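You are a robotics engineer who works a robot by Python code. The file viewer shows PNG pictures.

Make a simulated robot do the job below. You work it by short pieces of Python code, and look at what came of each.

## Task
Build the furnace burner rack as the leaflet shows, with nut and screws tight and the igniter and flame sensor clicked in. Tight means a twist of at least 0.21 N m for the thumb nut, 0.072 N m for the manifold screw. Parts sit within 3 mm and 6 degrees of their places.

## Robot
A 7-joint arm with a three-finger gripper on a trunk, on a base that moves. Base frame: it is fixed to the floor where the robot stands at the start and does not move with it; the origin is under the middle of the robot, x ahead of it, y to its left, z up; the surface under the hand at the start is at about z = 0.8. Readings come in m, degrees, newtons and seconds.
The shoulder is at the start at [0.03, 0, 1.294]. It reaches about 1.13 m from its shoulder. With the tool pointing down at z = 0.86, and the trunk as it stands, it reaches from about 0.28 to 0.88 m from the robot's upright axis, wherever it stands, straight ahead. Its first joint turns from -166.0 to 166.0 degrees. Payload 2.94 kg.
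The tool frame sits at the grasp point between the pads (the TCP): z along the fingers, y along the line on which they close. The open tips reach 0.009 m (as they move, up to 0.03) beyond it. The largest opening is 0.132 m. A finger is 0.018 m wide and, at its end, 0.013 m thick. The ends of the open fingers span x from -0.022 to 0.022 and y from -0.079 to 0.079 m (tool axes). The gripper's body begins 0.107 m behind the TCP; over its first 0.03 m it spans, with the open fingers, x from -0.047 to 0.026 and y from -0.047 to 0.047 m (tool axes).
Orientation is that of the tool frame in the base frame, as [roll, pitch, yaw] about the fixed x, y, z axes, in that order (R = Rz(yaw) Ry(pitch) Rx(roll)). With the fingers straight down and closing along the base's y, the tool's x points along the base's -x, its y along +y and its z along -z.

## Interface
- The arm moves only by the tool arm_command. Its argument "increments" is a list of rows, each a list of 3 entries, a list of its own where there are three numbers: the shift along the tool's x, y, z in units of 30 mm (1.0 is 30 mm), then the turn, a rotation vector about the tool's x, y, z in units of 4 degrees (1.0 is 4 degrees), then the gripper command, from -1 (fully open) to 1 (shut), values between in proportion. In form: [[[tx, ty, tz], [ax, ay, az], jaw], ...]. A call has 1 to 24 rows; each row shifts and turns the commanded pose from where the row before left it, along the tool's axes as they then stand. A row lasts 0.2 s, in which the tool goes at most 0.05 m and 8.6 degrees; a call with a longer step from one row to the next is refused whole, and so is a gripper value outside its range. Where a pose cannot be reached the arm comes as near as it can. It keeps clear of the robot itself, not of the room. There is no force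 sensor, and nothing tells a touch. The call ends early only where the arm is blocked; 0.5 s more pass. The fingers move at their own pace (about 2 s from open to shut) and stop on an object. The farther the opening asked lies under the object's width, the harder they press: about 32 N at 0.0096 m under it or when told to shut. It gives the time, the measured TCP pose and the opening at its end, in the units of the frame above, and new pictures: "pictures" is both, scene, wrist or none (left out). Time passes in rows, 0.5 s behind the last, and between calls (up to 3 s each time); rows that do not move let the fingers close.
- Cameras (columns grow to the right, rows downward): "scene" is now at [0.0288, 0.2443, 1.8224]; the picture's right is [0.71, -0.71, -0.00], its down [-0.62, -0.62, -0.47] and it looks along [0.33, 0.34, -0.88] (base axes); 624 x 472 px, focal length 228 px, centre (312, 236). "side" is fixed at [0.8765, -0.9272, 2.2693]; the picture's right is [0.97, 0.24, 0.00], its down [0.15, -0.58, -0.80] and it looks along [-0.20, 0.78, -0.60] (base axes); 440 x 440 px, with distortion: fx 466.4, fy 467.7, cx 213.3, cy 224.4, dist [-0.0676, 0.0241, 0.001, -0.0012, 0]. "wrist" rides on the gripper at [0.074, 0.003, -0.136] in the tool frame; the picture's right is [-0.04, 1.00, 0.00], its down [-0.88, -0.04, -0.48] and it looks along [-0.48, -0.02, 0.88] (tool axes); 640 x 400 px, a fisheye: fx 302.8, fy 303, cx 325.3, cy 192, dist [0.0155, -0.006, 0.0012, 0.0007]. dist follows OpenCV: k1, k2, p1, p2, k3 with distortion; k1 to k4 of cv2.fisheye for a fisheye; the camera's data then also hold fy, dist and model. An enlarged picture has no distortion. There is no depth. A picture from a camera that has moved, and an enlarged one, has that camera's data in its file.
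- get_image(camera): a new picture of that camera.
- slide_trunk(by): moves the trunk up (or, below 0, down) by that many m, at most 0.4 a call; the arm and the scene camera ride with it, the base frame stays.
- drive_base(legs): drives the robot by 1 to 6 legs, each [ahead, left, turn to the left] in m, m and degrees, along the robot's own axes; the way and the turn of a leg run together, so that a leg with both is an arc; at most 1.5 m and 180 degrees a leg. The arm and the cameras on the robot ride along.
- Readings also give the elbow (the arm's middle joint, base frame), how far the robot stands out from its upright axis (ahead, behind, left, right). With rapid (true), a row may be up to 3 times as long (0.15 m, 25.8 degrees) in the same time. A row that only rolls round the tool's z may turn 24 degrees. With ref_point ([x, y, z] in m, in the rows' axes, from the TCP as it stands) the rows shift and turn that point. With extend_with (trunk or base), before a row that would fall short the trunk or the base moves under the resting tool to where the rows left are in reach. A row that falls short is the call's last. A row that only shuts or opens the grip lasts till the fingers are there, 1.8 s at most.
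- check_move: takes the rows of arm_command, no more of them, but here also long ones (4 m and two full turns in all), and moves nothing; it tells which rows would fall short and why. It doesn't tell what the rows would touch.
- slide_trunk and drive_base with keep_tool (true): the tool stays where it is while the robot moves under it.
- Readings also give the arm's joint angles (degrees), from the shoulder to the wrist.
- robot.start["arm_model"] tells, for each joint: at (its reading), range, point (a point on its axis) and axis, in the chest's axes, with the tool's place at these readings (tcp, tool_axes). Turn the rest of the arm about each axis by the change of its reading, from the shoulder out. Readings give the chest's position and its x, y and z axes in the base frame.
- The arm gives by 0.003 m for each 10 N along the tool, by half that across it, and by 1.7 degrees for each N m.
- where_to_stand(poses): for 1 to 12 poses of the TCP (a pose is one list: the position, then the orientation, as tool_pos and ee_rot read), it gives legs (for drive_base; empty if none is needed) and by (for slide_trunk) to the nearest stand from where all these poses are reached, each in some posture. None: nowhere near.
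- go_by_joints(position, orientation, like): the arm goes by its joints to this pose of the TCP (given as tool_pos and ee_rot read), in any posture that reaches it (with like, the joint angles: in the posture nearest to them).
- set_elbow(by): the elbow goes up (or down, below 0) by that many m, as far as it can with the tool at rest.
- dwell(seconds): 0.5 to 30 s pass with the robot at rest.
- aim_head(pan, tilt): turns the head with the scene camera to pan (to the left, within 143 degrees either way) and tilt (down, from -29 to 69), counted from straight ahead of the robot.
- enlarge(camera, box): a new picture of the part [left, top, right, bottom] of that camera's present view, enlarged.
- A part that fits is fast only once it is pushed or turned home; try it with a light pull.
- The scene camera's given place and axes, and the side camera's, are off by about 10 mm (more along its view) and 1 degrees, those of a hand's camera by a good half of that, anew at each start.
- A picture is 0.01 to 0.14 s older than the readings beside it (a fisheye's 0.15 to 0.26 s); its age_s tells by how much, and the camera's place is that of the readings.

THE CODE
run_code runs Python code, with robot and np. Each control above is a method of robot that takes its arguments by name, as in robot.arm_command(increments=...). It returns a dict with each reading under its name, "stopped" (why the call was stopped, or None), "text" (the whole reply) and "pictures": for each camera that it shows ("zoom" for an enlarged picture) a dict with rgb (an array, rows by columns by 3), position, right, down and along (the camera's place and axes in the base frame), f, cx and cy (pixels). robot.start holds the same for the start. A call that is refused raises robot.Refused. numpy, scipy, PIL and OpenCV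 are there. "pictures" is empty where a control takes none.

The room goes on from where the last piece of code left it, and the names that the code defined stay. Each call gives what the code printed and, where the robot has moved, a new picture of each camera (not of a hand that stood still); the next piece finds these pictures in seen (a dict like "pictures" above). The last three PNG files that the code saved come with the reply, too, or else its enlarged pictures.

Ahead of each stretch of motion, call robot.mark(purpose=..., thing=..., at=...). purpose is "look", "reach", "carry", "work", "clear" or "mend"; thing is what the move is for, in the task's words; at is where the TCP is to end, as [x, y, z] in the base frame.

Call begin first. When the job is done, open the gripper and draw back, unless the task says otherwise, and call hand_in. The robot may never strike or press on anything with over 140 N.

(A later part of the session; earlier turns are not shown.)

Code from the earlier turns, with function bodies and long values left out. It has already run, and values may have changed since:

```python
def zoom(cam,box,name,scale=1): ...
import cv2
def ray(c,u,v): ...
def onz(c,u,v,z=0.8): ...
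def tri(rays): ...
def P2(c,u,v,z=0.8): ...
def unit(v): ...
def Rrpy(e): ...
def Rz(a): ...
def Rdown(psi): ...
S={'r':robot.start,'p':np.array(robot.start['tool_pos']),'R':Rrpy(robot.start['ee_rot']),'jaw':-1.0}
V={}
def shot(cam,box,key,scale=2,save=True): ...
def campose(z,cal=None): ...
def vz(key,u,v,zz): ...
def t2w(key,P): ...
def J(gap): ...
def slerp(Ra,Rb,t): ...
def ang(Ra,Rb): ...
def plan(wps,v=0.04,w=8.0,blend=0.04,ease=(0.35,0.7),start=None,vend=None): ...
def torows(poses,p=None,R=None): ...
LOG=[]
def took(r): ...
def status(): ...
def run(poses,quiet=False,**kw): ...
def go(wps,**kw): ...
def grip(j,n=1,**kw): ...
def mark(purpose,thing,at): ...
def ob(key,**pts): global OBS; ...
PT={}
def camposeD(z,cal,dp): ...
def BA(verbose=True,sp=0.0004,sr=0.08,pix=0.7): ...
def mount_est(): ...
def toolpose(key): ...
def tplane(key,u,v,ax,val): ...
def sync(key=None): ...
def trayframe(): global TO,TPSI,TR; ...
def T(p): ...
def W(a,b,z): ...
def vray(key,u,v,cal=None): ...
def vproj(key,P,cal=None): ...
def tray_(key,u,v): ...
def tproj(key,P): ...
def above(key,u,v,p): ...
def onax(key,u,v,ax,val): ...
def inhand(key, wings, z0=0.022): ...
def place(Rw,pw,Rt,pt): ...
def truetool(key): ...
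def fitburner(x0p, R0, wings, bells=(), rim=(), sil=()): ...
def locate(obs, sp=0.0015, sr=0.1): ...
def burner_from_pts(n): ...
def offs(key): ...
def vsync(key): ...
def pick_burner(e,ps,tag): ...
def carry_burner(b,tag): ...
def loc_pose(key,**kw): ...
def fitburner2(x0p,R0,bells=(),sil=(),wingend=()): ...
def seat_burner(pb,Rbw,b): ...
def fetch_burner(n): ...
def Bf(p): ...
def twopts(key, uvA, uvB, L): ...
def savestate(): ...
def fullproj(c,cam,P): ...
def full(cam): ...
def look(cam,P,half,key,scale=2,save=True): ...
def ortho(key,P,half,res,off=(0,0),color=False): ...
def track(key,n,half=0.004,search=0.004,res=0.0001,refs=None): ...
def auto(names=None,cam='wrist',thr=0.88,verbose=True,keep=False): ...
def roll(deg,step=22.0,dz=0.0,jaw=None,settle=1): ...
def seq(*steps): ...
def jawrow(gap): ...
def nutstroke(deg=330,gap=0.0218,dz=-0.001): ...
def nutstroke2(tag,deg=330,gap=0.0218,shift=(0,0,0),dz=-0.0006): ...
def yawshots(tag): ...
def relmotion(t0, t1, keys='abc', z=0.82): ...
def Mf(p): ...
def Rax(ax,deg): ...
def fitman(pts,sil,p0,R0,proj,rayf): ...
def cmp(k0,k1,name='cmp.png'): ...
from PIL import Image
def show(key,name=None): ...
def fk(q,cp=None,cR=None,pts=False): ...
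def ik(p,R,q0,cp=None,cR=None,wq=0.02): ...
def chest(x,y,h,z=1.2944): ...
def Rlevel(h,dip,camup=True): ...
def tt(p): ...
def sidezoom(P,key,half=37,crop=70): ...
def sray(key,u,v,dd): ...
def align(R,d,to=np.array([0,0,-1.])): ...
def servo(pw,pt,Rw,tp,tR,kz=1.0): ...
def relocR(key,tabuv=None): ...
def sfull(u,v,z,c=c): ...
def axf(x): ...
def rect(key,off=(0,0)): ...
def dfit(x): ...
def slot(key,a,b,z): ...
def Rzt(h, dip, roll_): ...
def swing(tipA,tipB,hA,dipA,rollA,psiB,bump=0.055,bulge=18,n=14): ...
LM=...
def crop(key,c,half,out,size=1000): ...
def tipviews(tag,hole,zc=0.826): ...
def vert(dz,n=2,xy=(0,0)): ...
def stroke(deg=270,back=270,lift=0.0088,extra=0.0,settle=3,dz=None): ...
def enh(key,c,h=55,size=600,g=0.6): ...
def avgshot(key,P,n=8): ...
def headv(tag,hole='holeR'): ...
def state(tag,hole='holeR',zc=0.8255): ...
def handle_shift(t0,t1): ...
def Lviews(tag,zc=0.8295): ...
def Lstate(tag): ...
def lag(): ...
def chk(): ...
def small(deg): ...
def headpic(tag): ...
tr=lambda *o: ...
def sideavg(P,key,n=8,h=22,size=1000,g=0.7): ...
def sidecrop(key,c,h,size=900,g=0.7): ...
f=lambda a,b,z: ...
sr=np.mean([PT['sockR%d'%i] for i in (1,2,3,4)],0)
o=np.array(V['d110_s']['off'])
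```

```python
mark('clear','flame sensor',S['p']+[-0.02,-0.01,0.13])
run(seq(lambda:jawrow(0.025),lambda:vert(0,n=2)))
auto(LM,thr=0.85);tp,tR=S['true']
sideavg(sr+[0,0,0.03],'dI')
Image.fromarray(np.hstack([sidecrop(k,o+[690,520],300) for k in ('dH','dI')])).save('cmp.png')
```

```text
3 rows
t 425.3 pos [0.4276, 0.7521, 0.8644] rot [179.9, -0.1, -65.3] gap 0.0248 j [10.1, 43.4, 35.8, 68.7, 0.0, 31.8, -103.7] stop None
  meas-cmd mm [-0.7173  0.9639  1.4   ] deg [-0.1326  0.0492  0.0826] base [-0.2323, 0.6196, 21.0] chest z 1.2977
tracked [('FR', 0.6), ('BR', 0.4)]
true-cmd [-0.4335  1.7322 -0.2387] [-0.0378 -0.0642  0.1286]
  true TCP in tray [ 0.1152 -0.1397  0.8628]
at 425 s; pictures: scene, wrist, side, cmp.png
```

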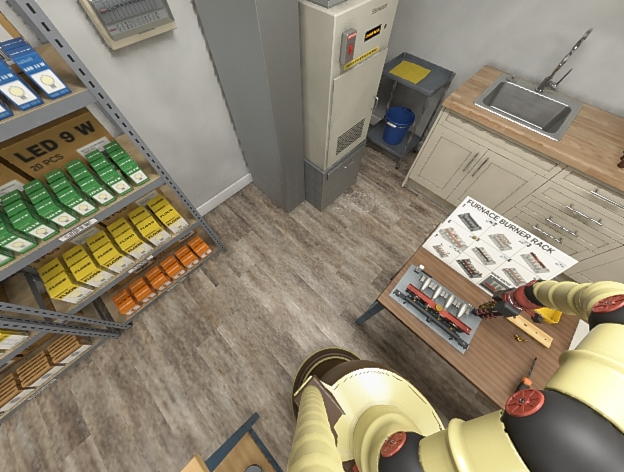

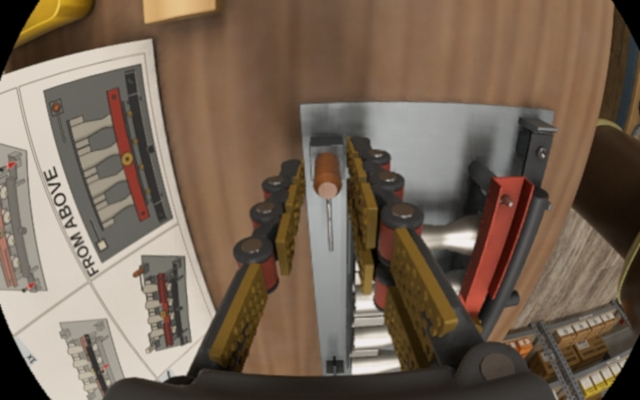

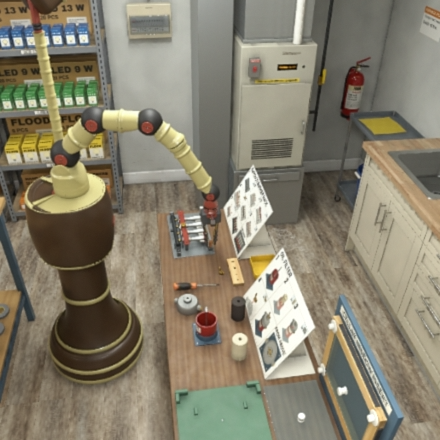

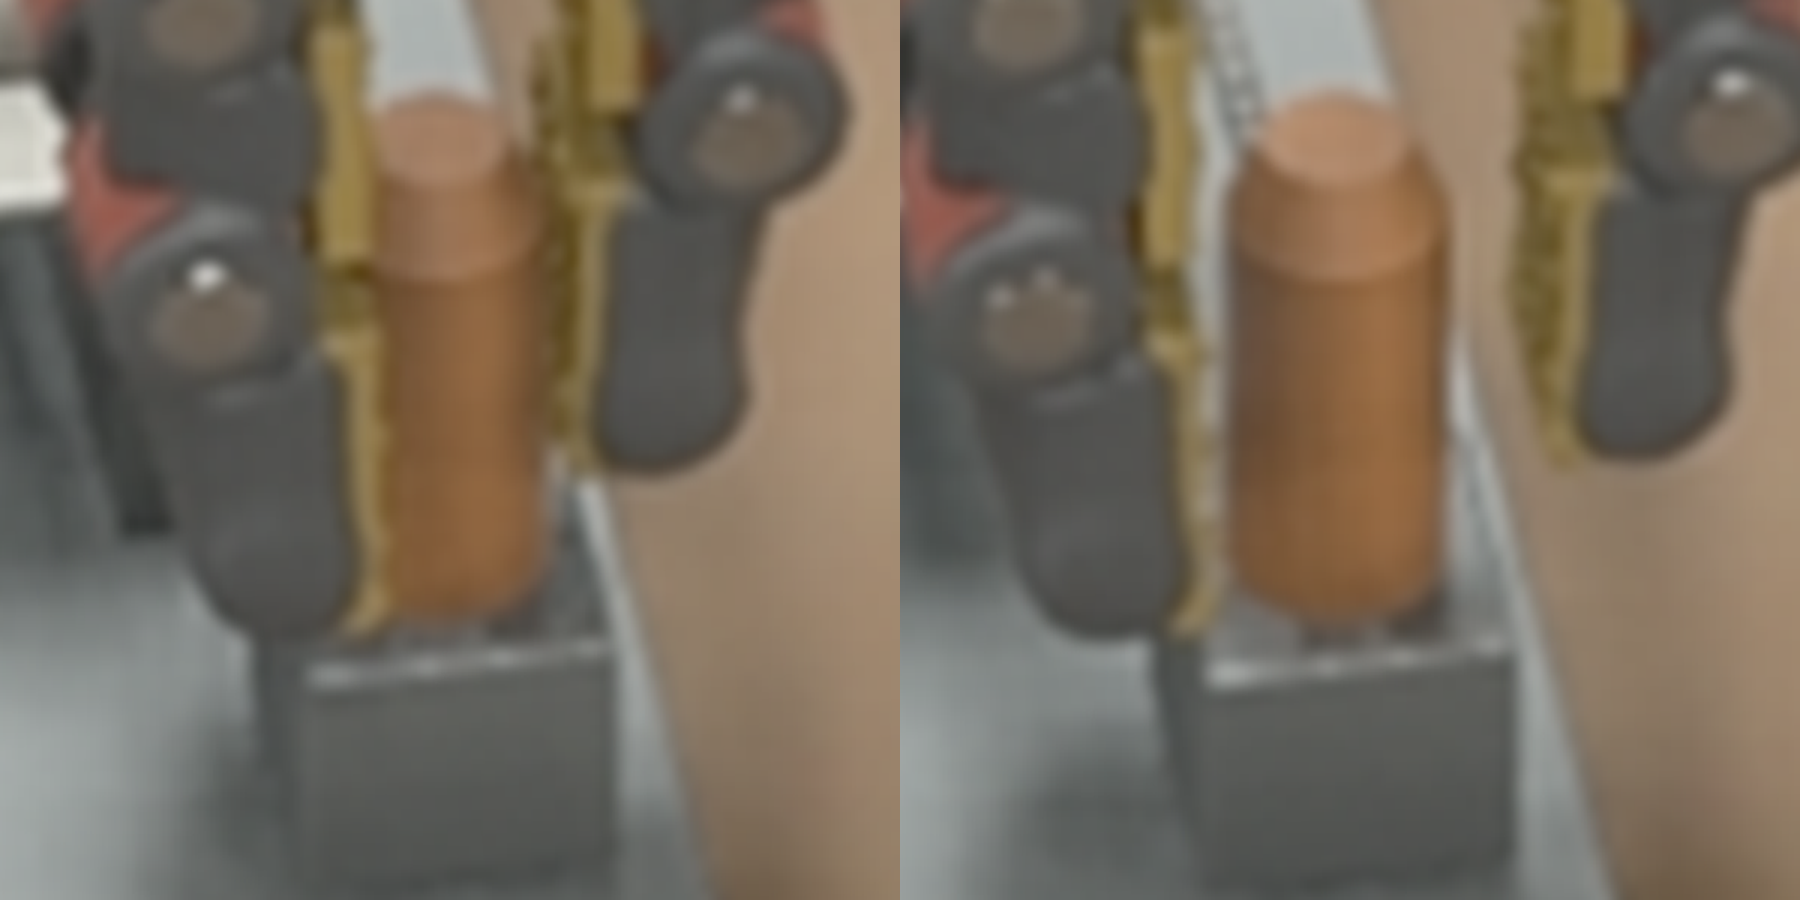

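```python
Image.fromarray(V['dI']['avg'].astype(np.uint8)).resize((880,880),Image.LANCZOS).save('cmp.png')
def shift(k0,k1,box):
    g=[cv2.cvtColor(V[k]['avg'].astype(np.float32),cv2.COLOR_RGB2GRAY) for k in (k0,k1)]
    m=np.zeros(g[0].shape,np.uint8);m[box[1]:box[3],box[0]:box[2]]=1
    Wm=np.eye(2,3,dtype=np.float32)
    cc,Wm=cv2.findTransformECC(g[0],g[1],Wm,cv2.MOTION_TRANSLATION,(3,200,1e-7),m,3);return np.round(Wm[:,2],2),round(cc,3)
print('px per mm z',(vproj('dI',sr+[0,0,0.101])-vproj('dI',sr+[0,0,0.1]))/8,'a',(vproj('dI',sr+TR@[0.001,0,0.1])-vproj('dI',sr+[0,0,0.1]))/8,'b',(vproj('dI',sr+TR@[0,0.001,0.1])-vproj('dI',sr+[0,0,0.1]))/8)
print(vproj('dI',tp+[0,0,0.12])/8)
for a,b in (('dF','dG'),('dG','dH'),('dH','dI'),('dD','dE')): print(a,b,shift(a,b,(185,20,290,85)))
```

```text
px per mm z [-0.0091 -0.9943] a [ 1.2379 -0.1456] b [-0.2253 -0.7577]
[219.6104  90.6833]
dF dG (array([-0.48,  0.37], dtype=float32), 0.985)
dG dH (array([-0.09,  0.16], dtype=float32), 0.991)
dH dI (array([ 0.85, -1.5 ], dtype=float32), 0.98)
dD dE (array([-0.69, -3.86], dtype=float32), 0.972)
at 425 s; pictures: cmp.png
```

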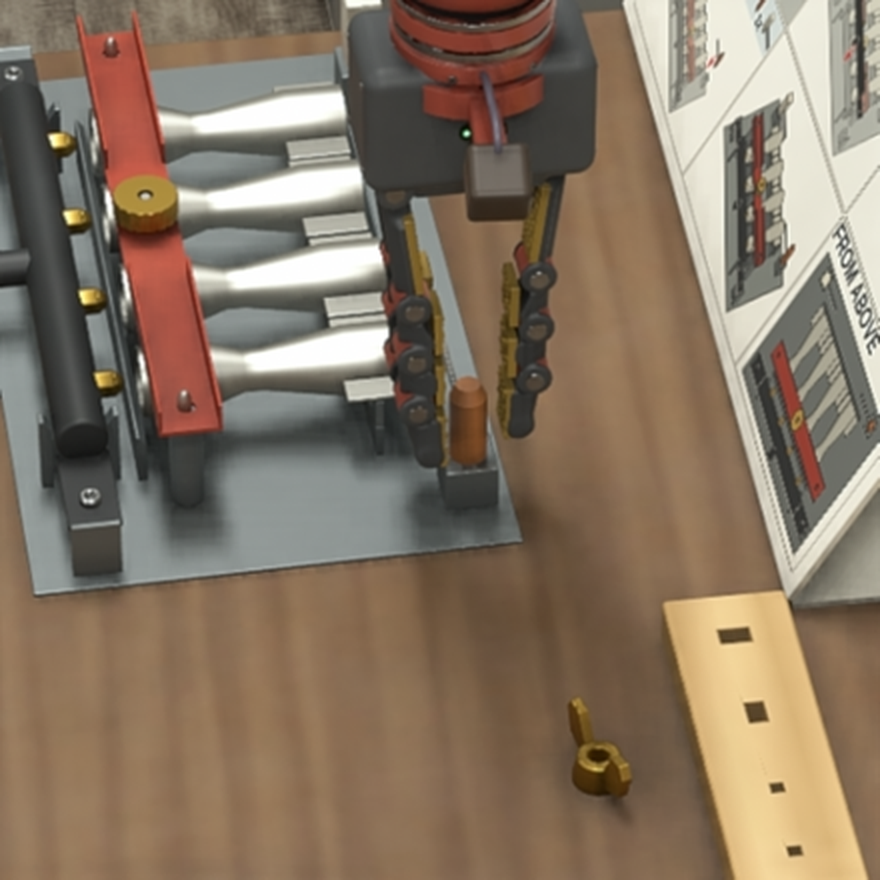

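```python
avgshot('w114_s',sr+[0,0,0.012],n=6)
z=V['w114_s'];im=Image.fromarray((np.clip(z['rgb']/255,0,1)**0.7*255).astype(np.uint8)).resize((1280,1280),Image.LANCZOS)
import PIL.ImageDraw as ID
im.save('w114_s.png');im2=im.copy();dr_=ID.Draw(im2)
for k in (1,2,3,4): print(k,vproj('w114_s',PT['sockR%d'%k]))
for zz,r_ in ((0.8200,0.0075),(0.8548,0.0047)):
    for t in np.linspace(0,2*np.pi,24,endpoint=False):
        u,v=vproj('w114_s',np.r_[sr[:2]+r_*np.array([np.cos(t),np.sin(t)]),zz]);dr_.ellipse((u-2,v-2,u+2,v+2),fill=(0,255,0))
for k in (1,2,3,4):
    u,v=vproj('w114_s',PT['sockR%d'%k]);dr_.ellipse((u-3,v-3,u+3,v+3),fill=(255,0,0))
im2.crop((340,230,960,1030)).resize((1085,1400),Image.LANCZOS).save('cmp.png')
```

```text
frame noise 6.518400566069174
1 [465.3027 382.9468]
2 [862.0021 370.0619]
3 [868.7559 760.3792]
4 [492.3085 770.9995]
at 425 s; pictures: w114_s.png, cmp.png
```

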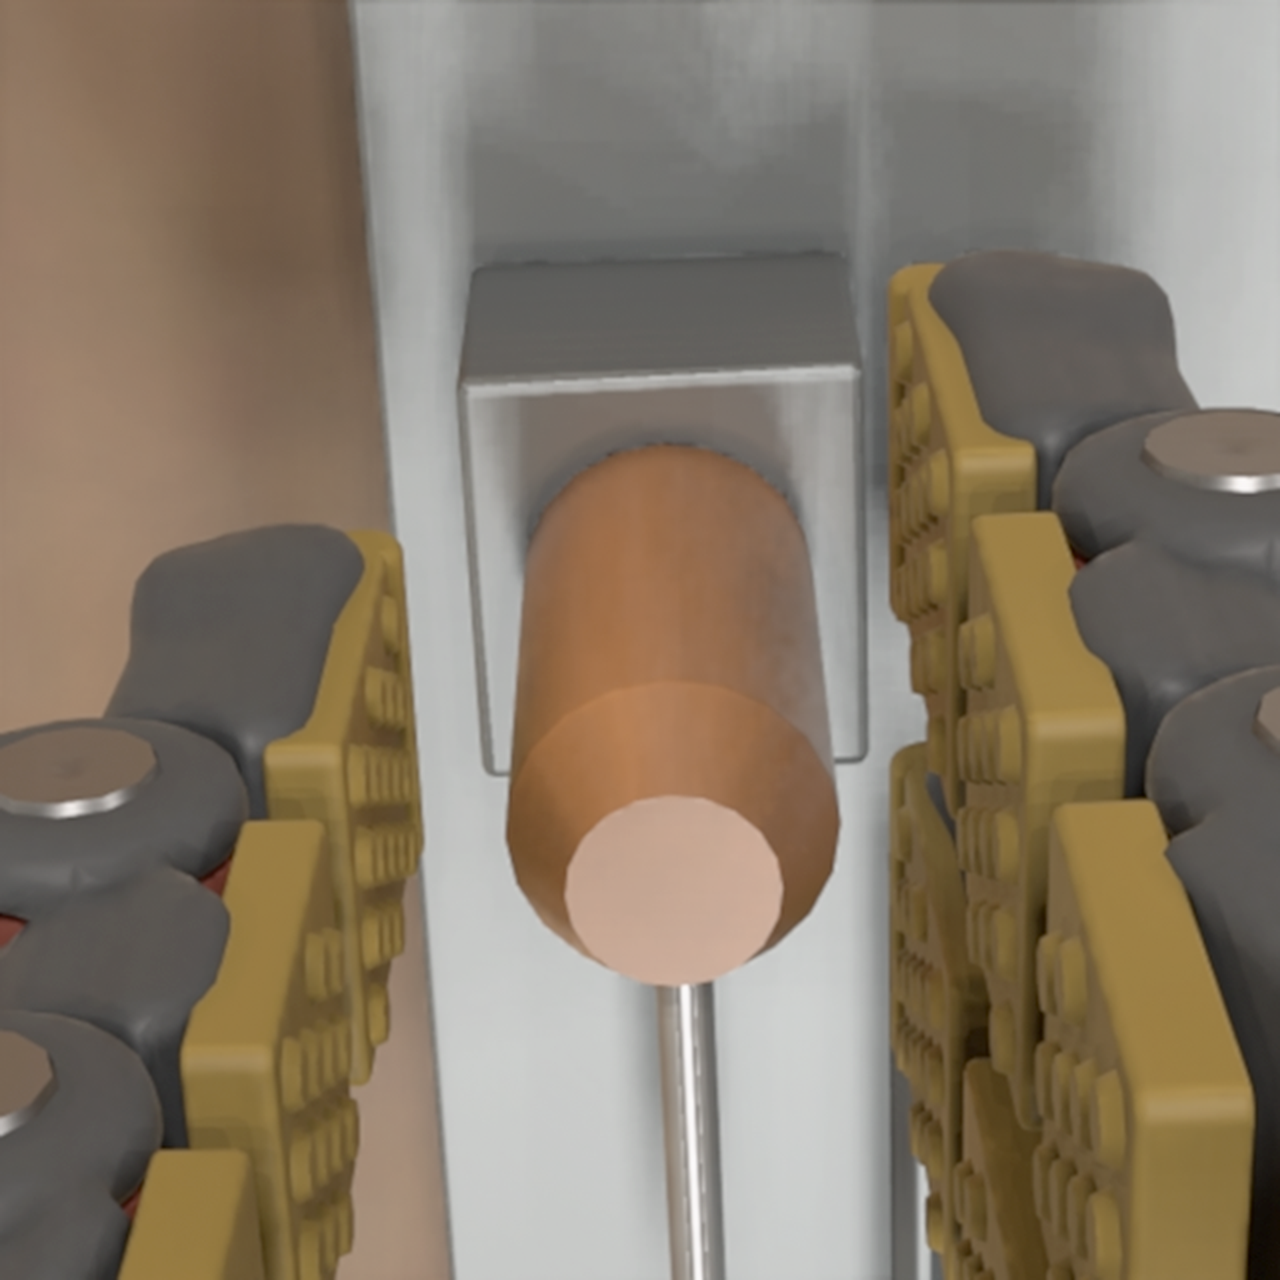

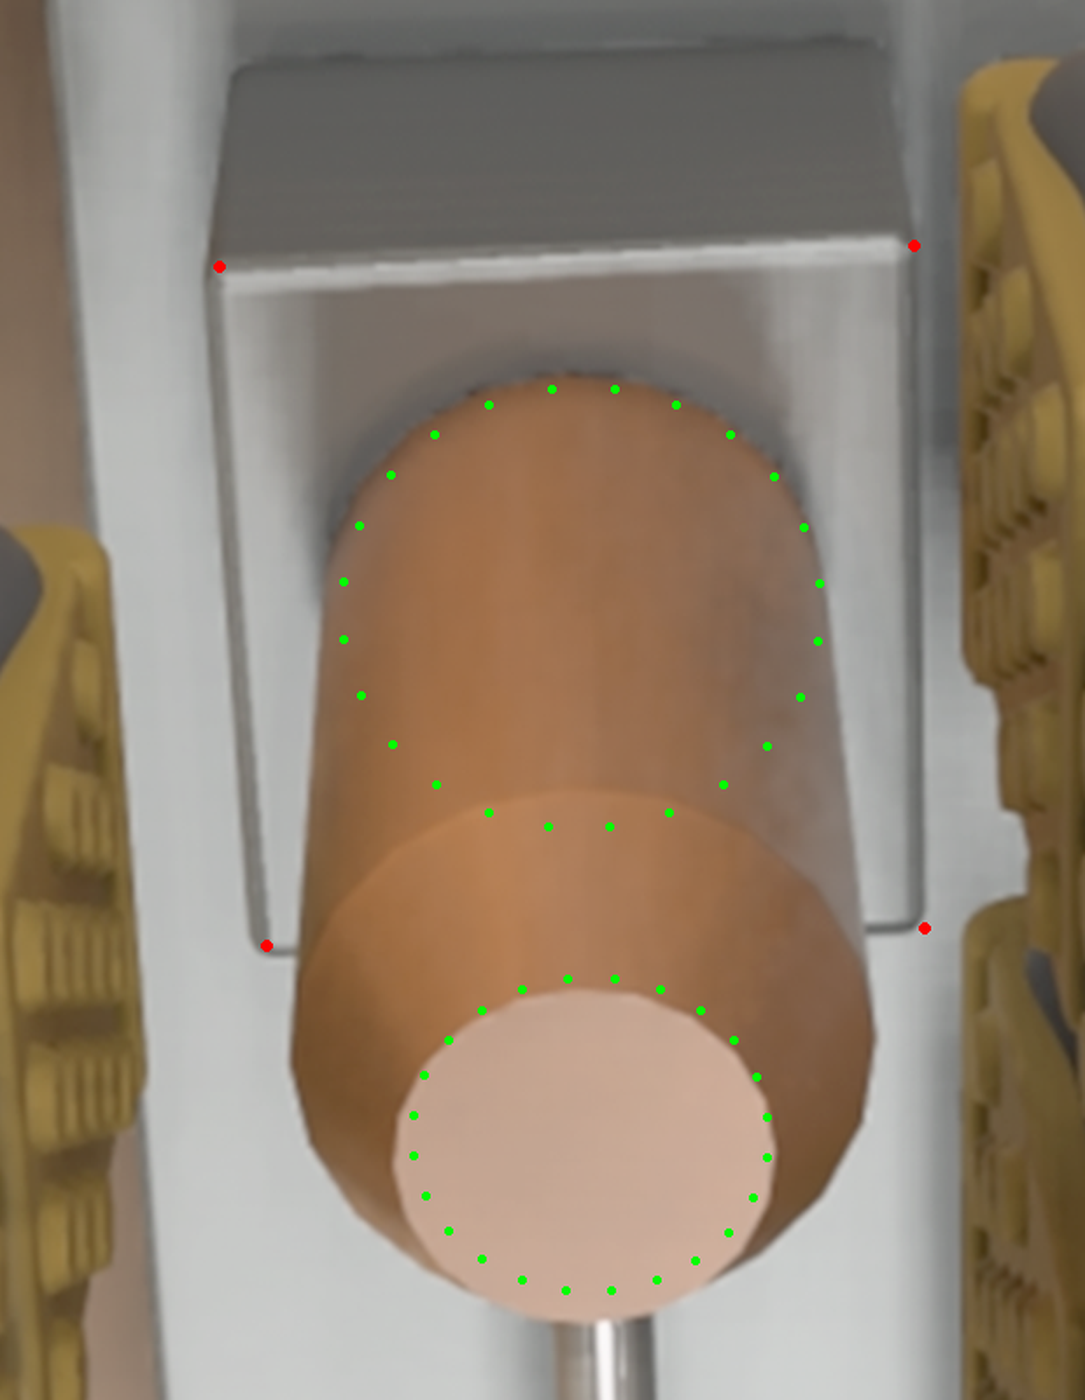

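```python
p0=S['p'].copy();pE=W(0.0,-0.16,1.03)
mark('clear','flame sensor',pE)
P=plan([(p0+[0,0,0.065],S['R'],None),(pE,S['R'],-1.0)],v=0.025,blend=0.022,ease=(0.35,0.7));P+=[P[-1]]*6
for a,A,jj in P: print(np.round(T(a),3),round(jj,2))
run(P)
cen=W(0.035,0,0.83)
look('scene',cen,68,'sEnd');shot('wrist',[170,60,490,380],'wEnd',scale=2);sidezoom(cen,'dEnd',crop=200)
Image.open('dEnd.png').resize((1200,1200),Image.LANCZOS).save('dEnd.png')
```

```text
[ 0.115 -0.141  0.871] 0.62
[ 0.115 -0.141  0.888] 0.62
[ 0.115 -0.141  0.912] 0.62
[ 0.106 -0.143  0.934] 0.5
[ 0.089 -0.146  0.951] 0.26
[ 0.072 -0.148  0.966] 0.01
[ 0.054 -0.151  0.982] -0.24
[ 0.036 -0.154  0.998] -0.49
[ 0.019 -0.157  1.013] -0.74
[ 0.006 -0.159  1.024] -0.91
[ 0.   -0.16  1.03] -1.0
[ 0.   -0.16  1.03] -1.0
[ 0.   -0.16  1.03] -1.0
[ 0.   -0.16  1.03] -1.0
[ 0.   -0.16  1.03] -1.0
[ 0.   -0.16  1.03] -1.0
[ 0.   -0.16  1.03] -1.0
17 rows
t 428.8 pos [0.3298, 0.687, 1.0314] rot [-179.8, 0.1, -65.3] gap 0.1319 j [15.2, 14.9, 38.2, 92.1, 0.3, 34.4, -109.0] stop None
  meas-cmd mm [-2.2808  1.2389  1.4   ] deg [ 0.1743 -0.14    0.0825] base [-0.2323, 0.6196, 21.0] chest z 1.2995
at 429 s; pictures: scene, wrist, side, sEnd.png, wEnd.png, dEnd.png
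```

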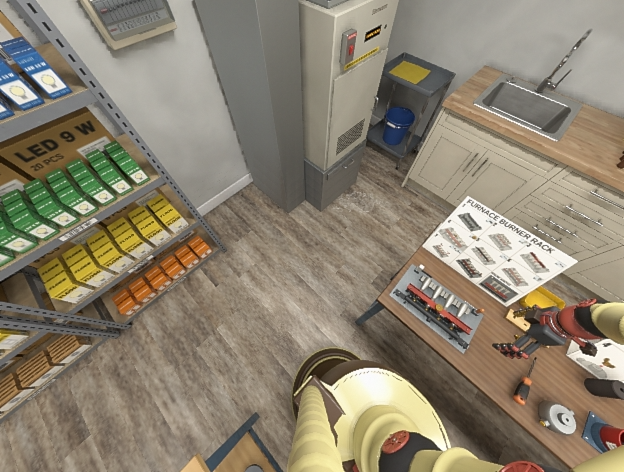

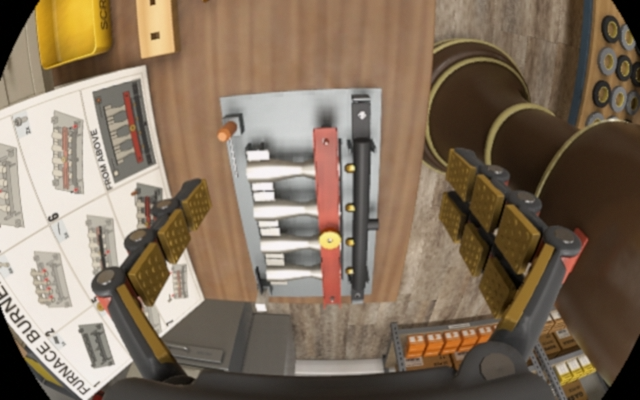

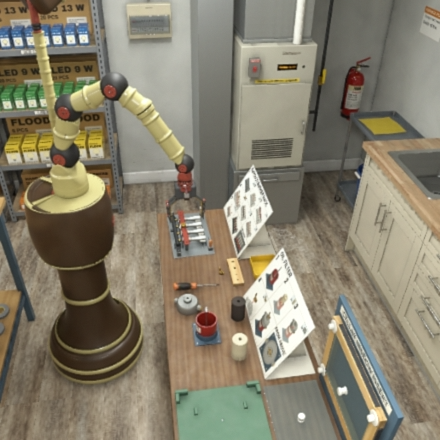

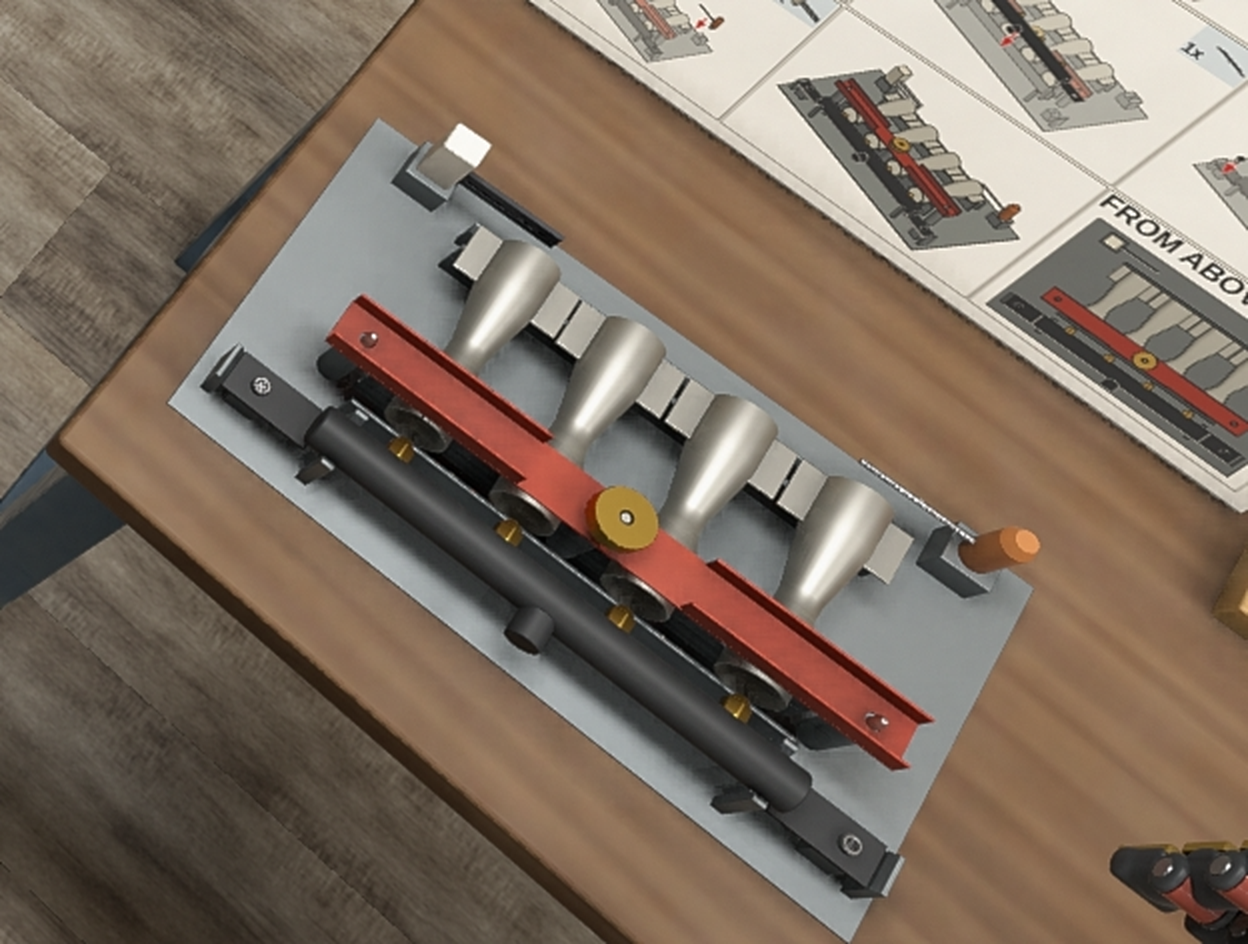

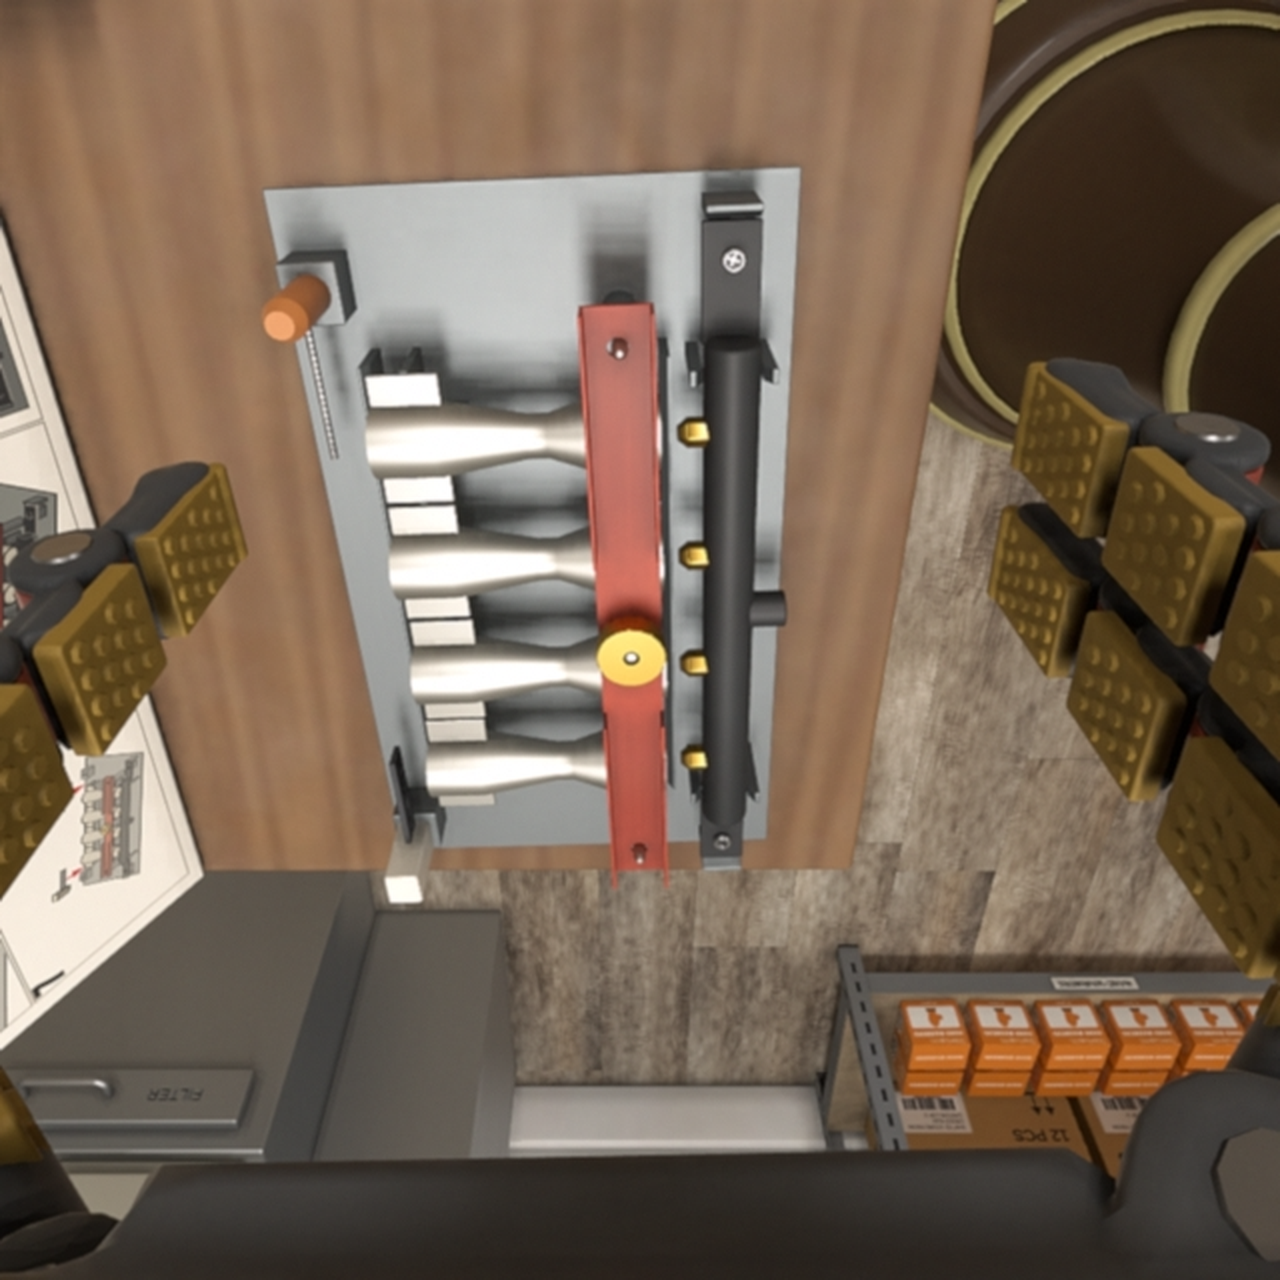

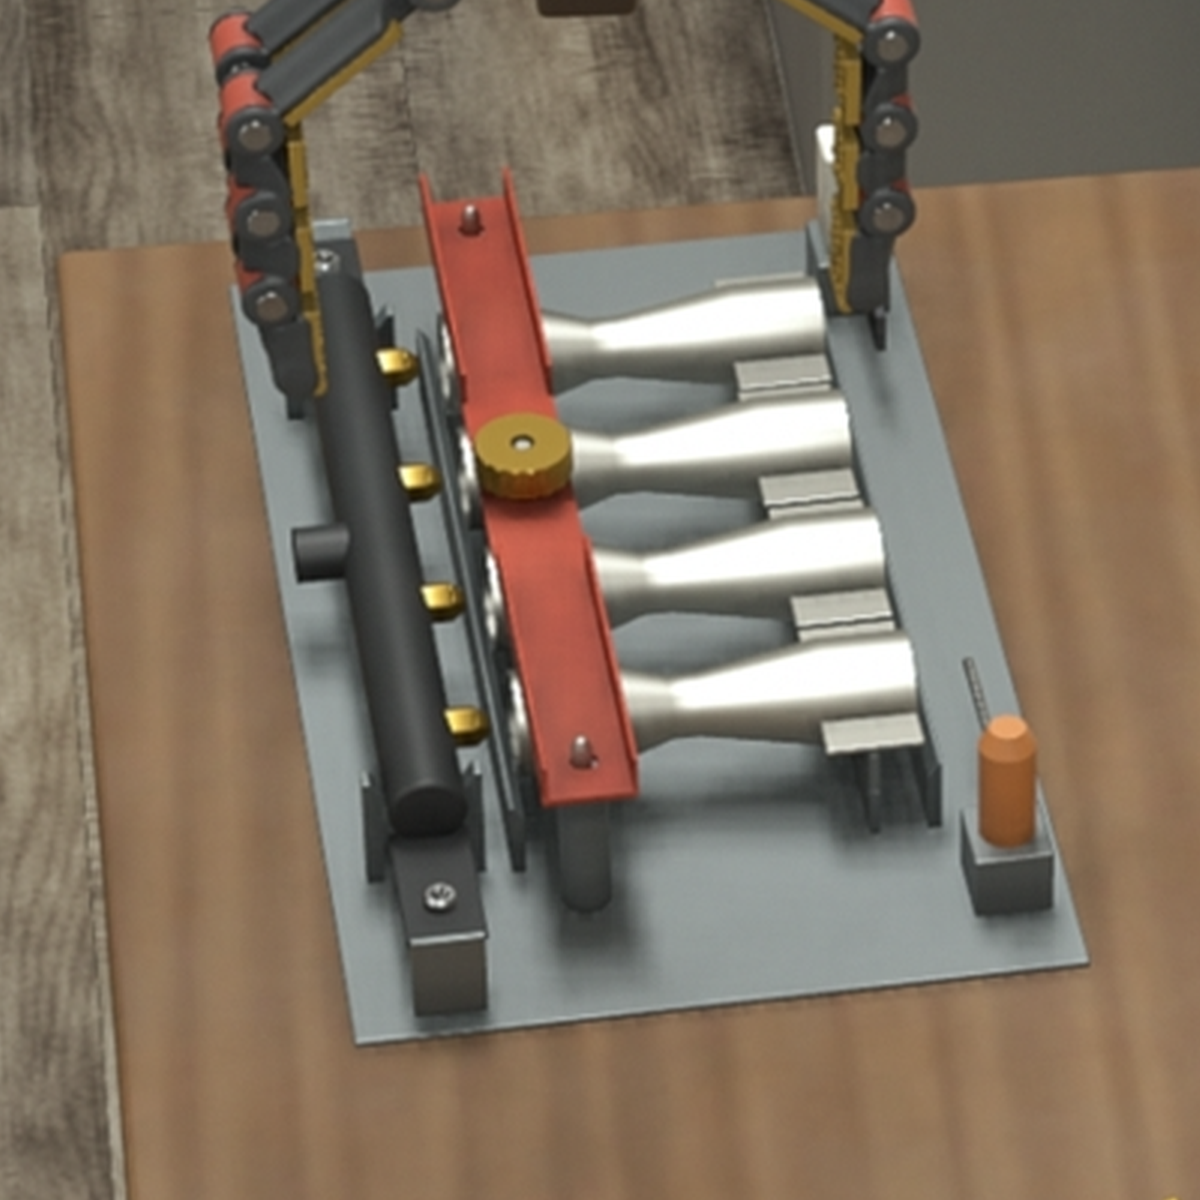

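```python
shot('scene',[410,190,590,326],'sLeaf')
look('scene',np.array([0.47,0.52,0.81]),80,'sTab')
print('screwdriver tip / hang hole were at',vproj('sTab',PT['sdTip']),vproj('sTab',PT['sdHole']),'filter head',vproj('sTab',PT['headHole']),'wing',vproj('sTab',PT['wing']))
look('wrist',W(0.1,-0.1,0.83),60,'wChk',save=False)
shot('wrist',[40,40,220,220],'wLeaf')
```

```text
screwdriver tip / hang hole were at [689.8271 411.8436] [581.0095 740.4044] filter head [939.0041 904.2322] wing [568.6036 268.0525]
at 429 s; pictures: sLeaf.png, sTab.png, wLeaf.png
```

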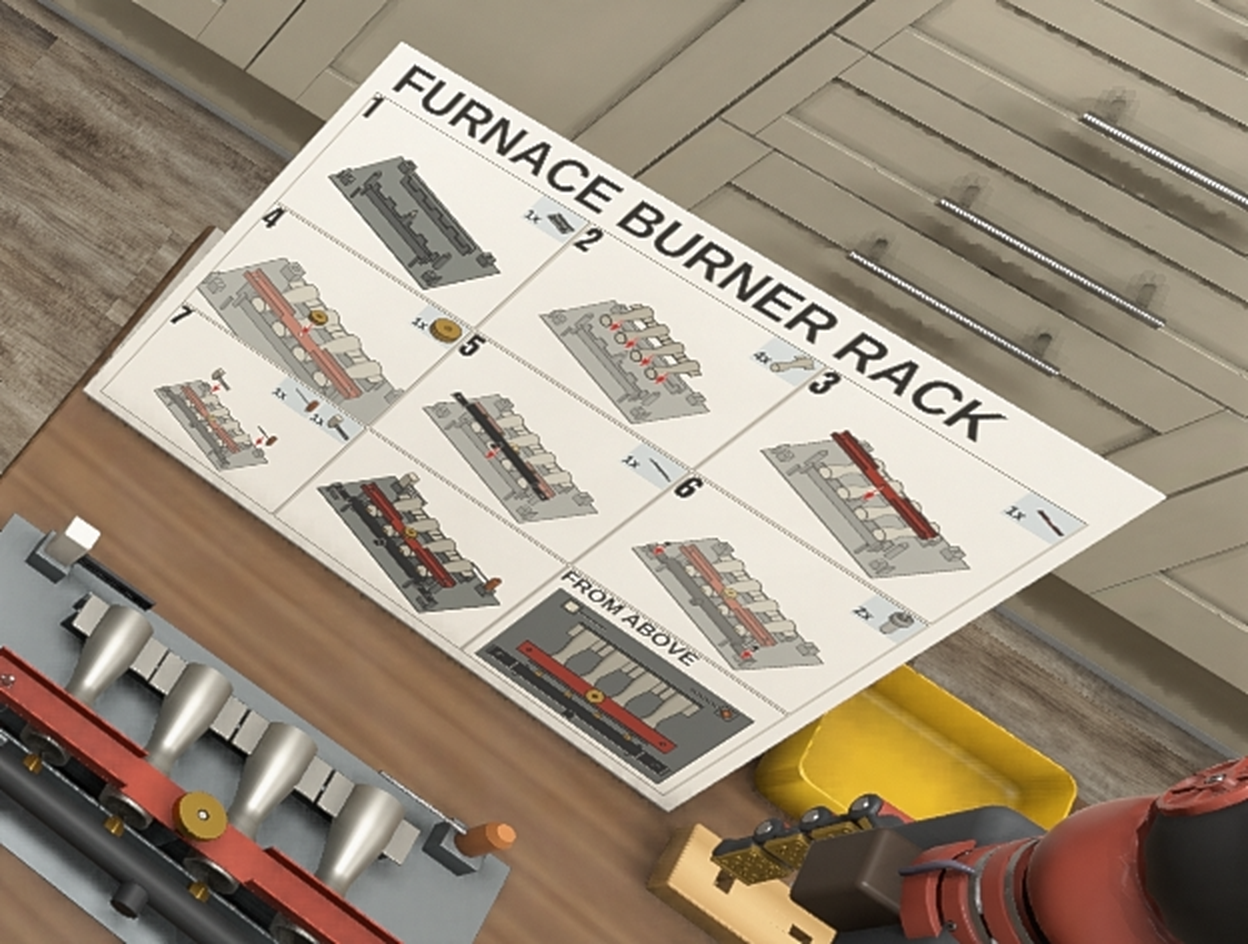

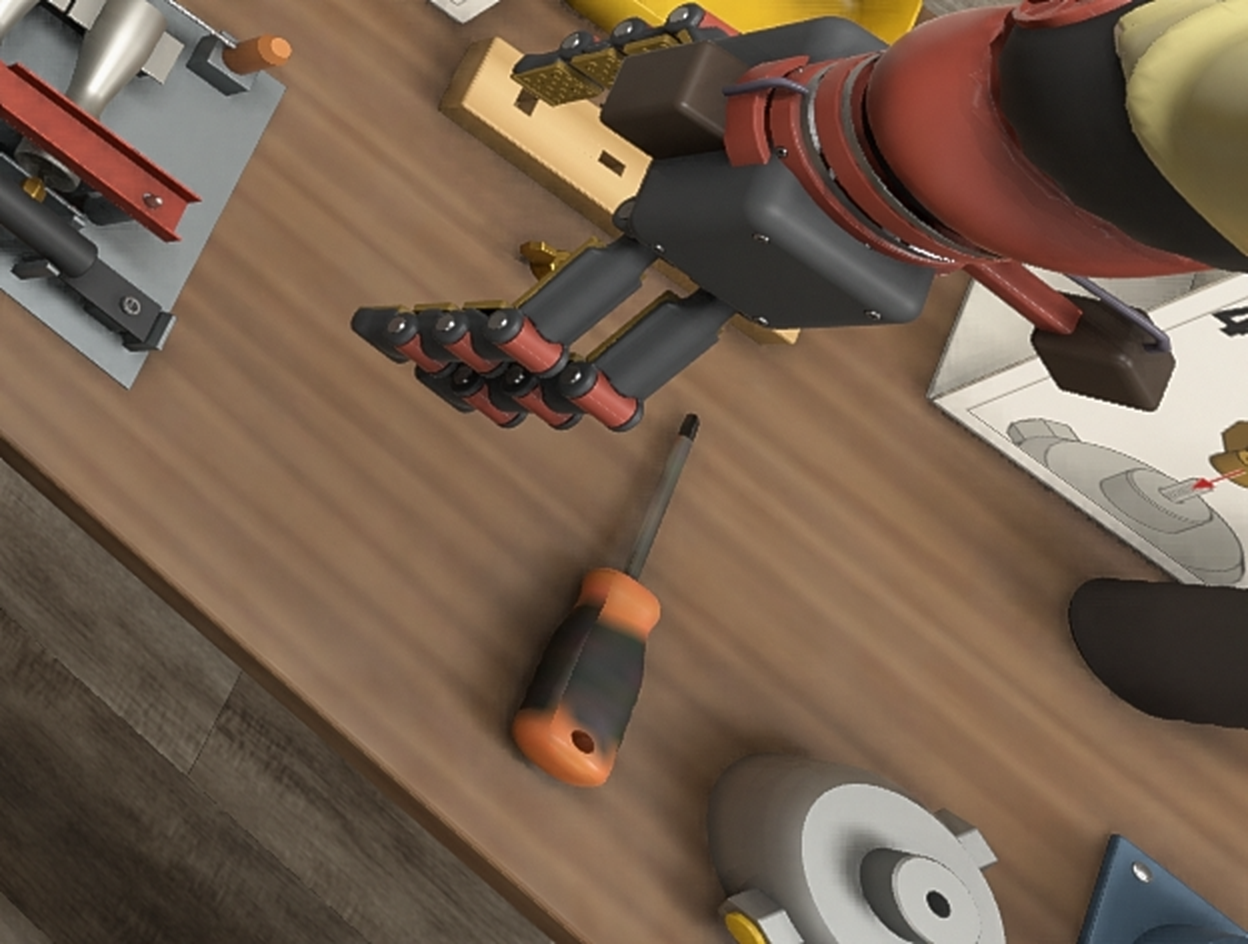

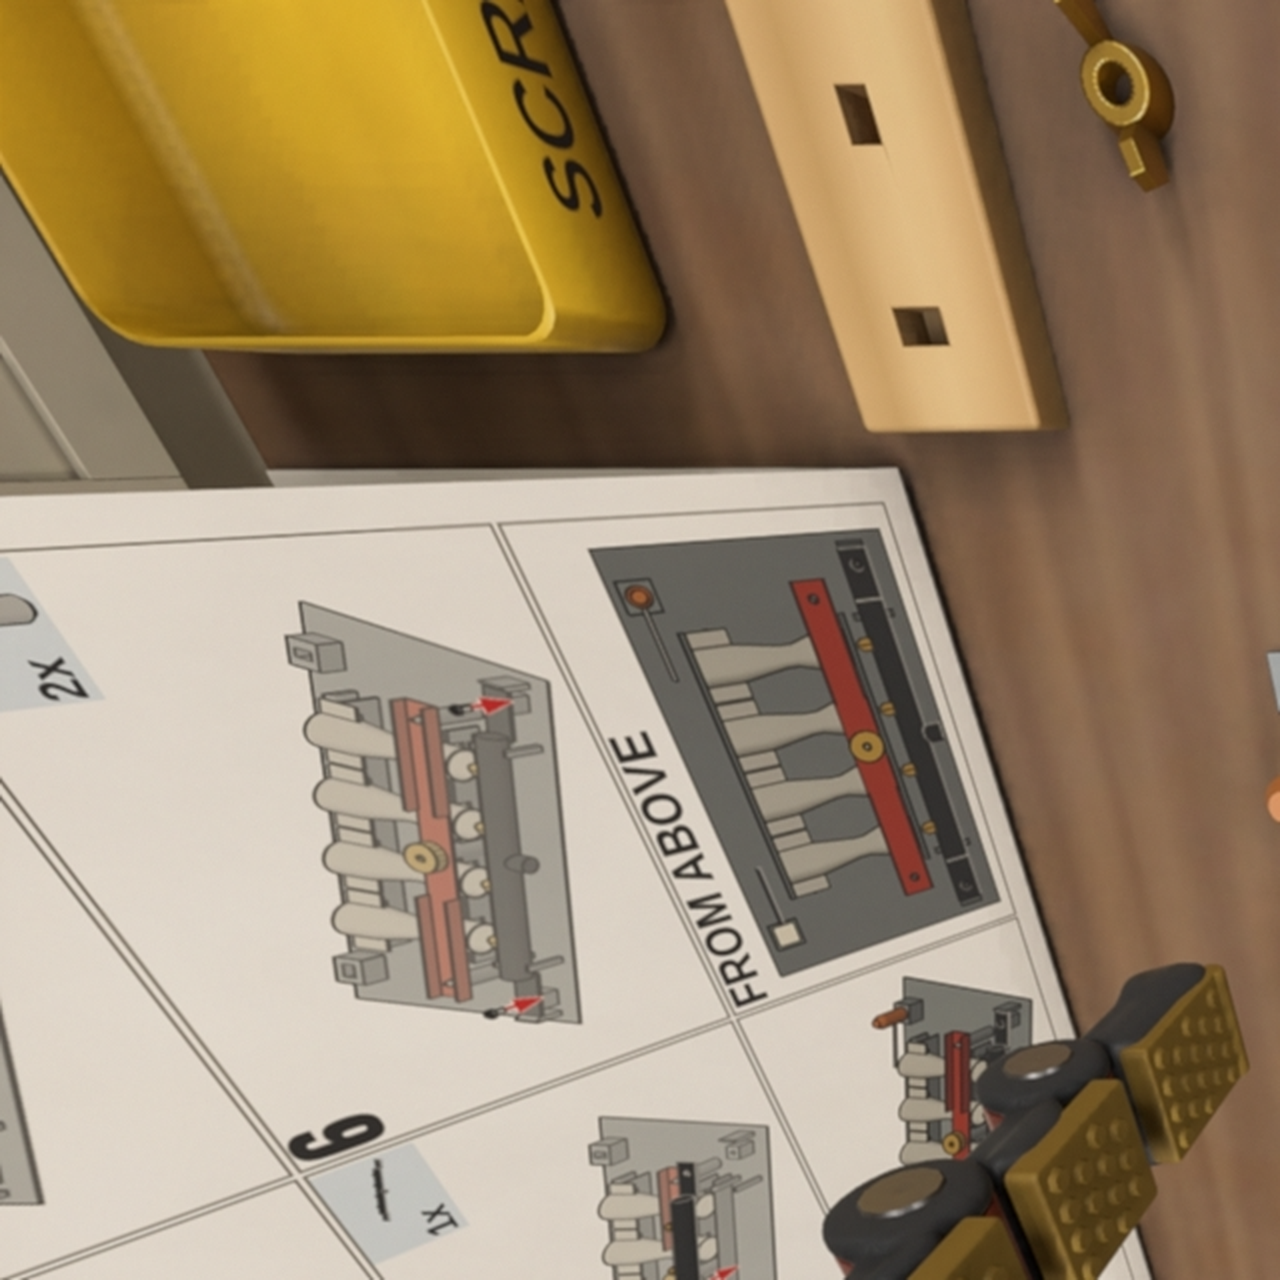

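Request:
hand_in()

```text
Handed in.
```

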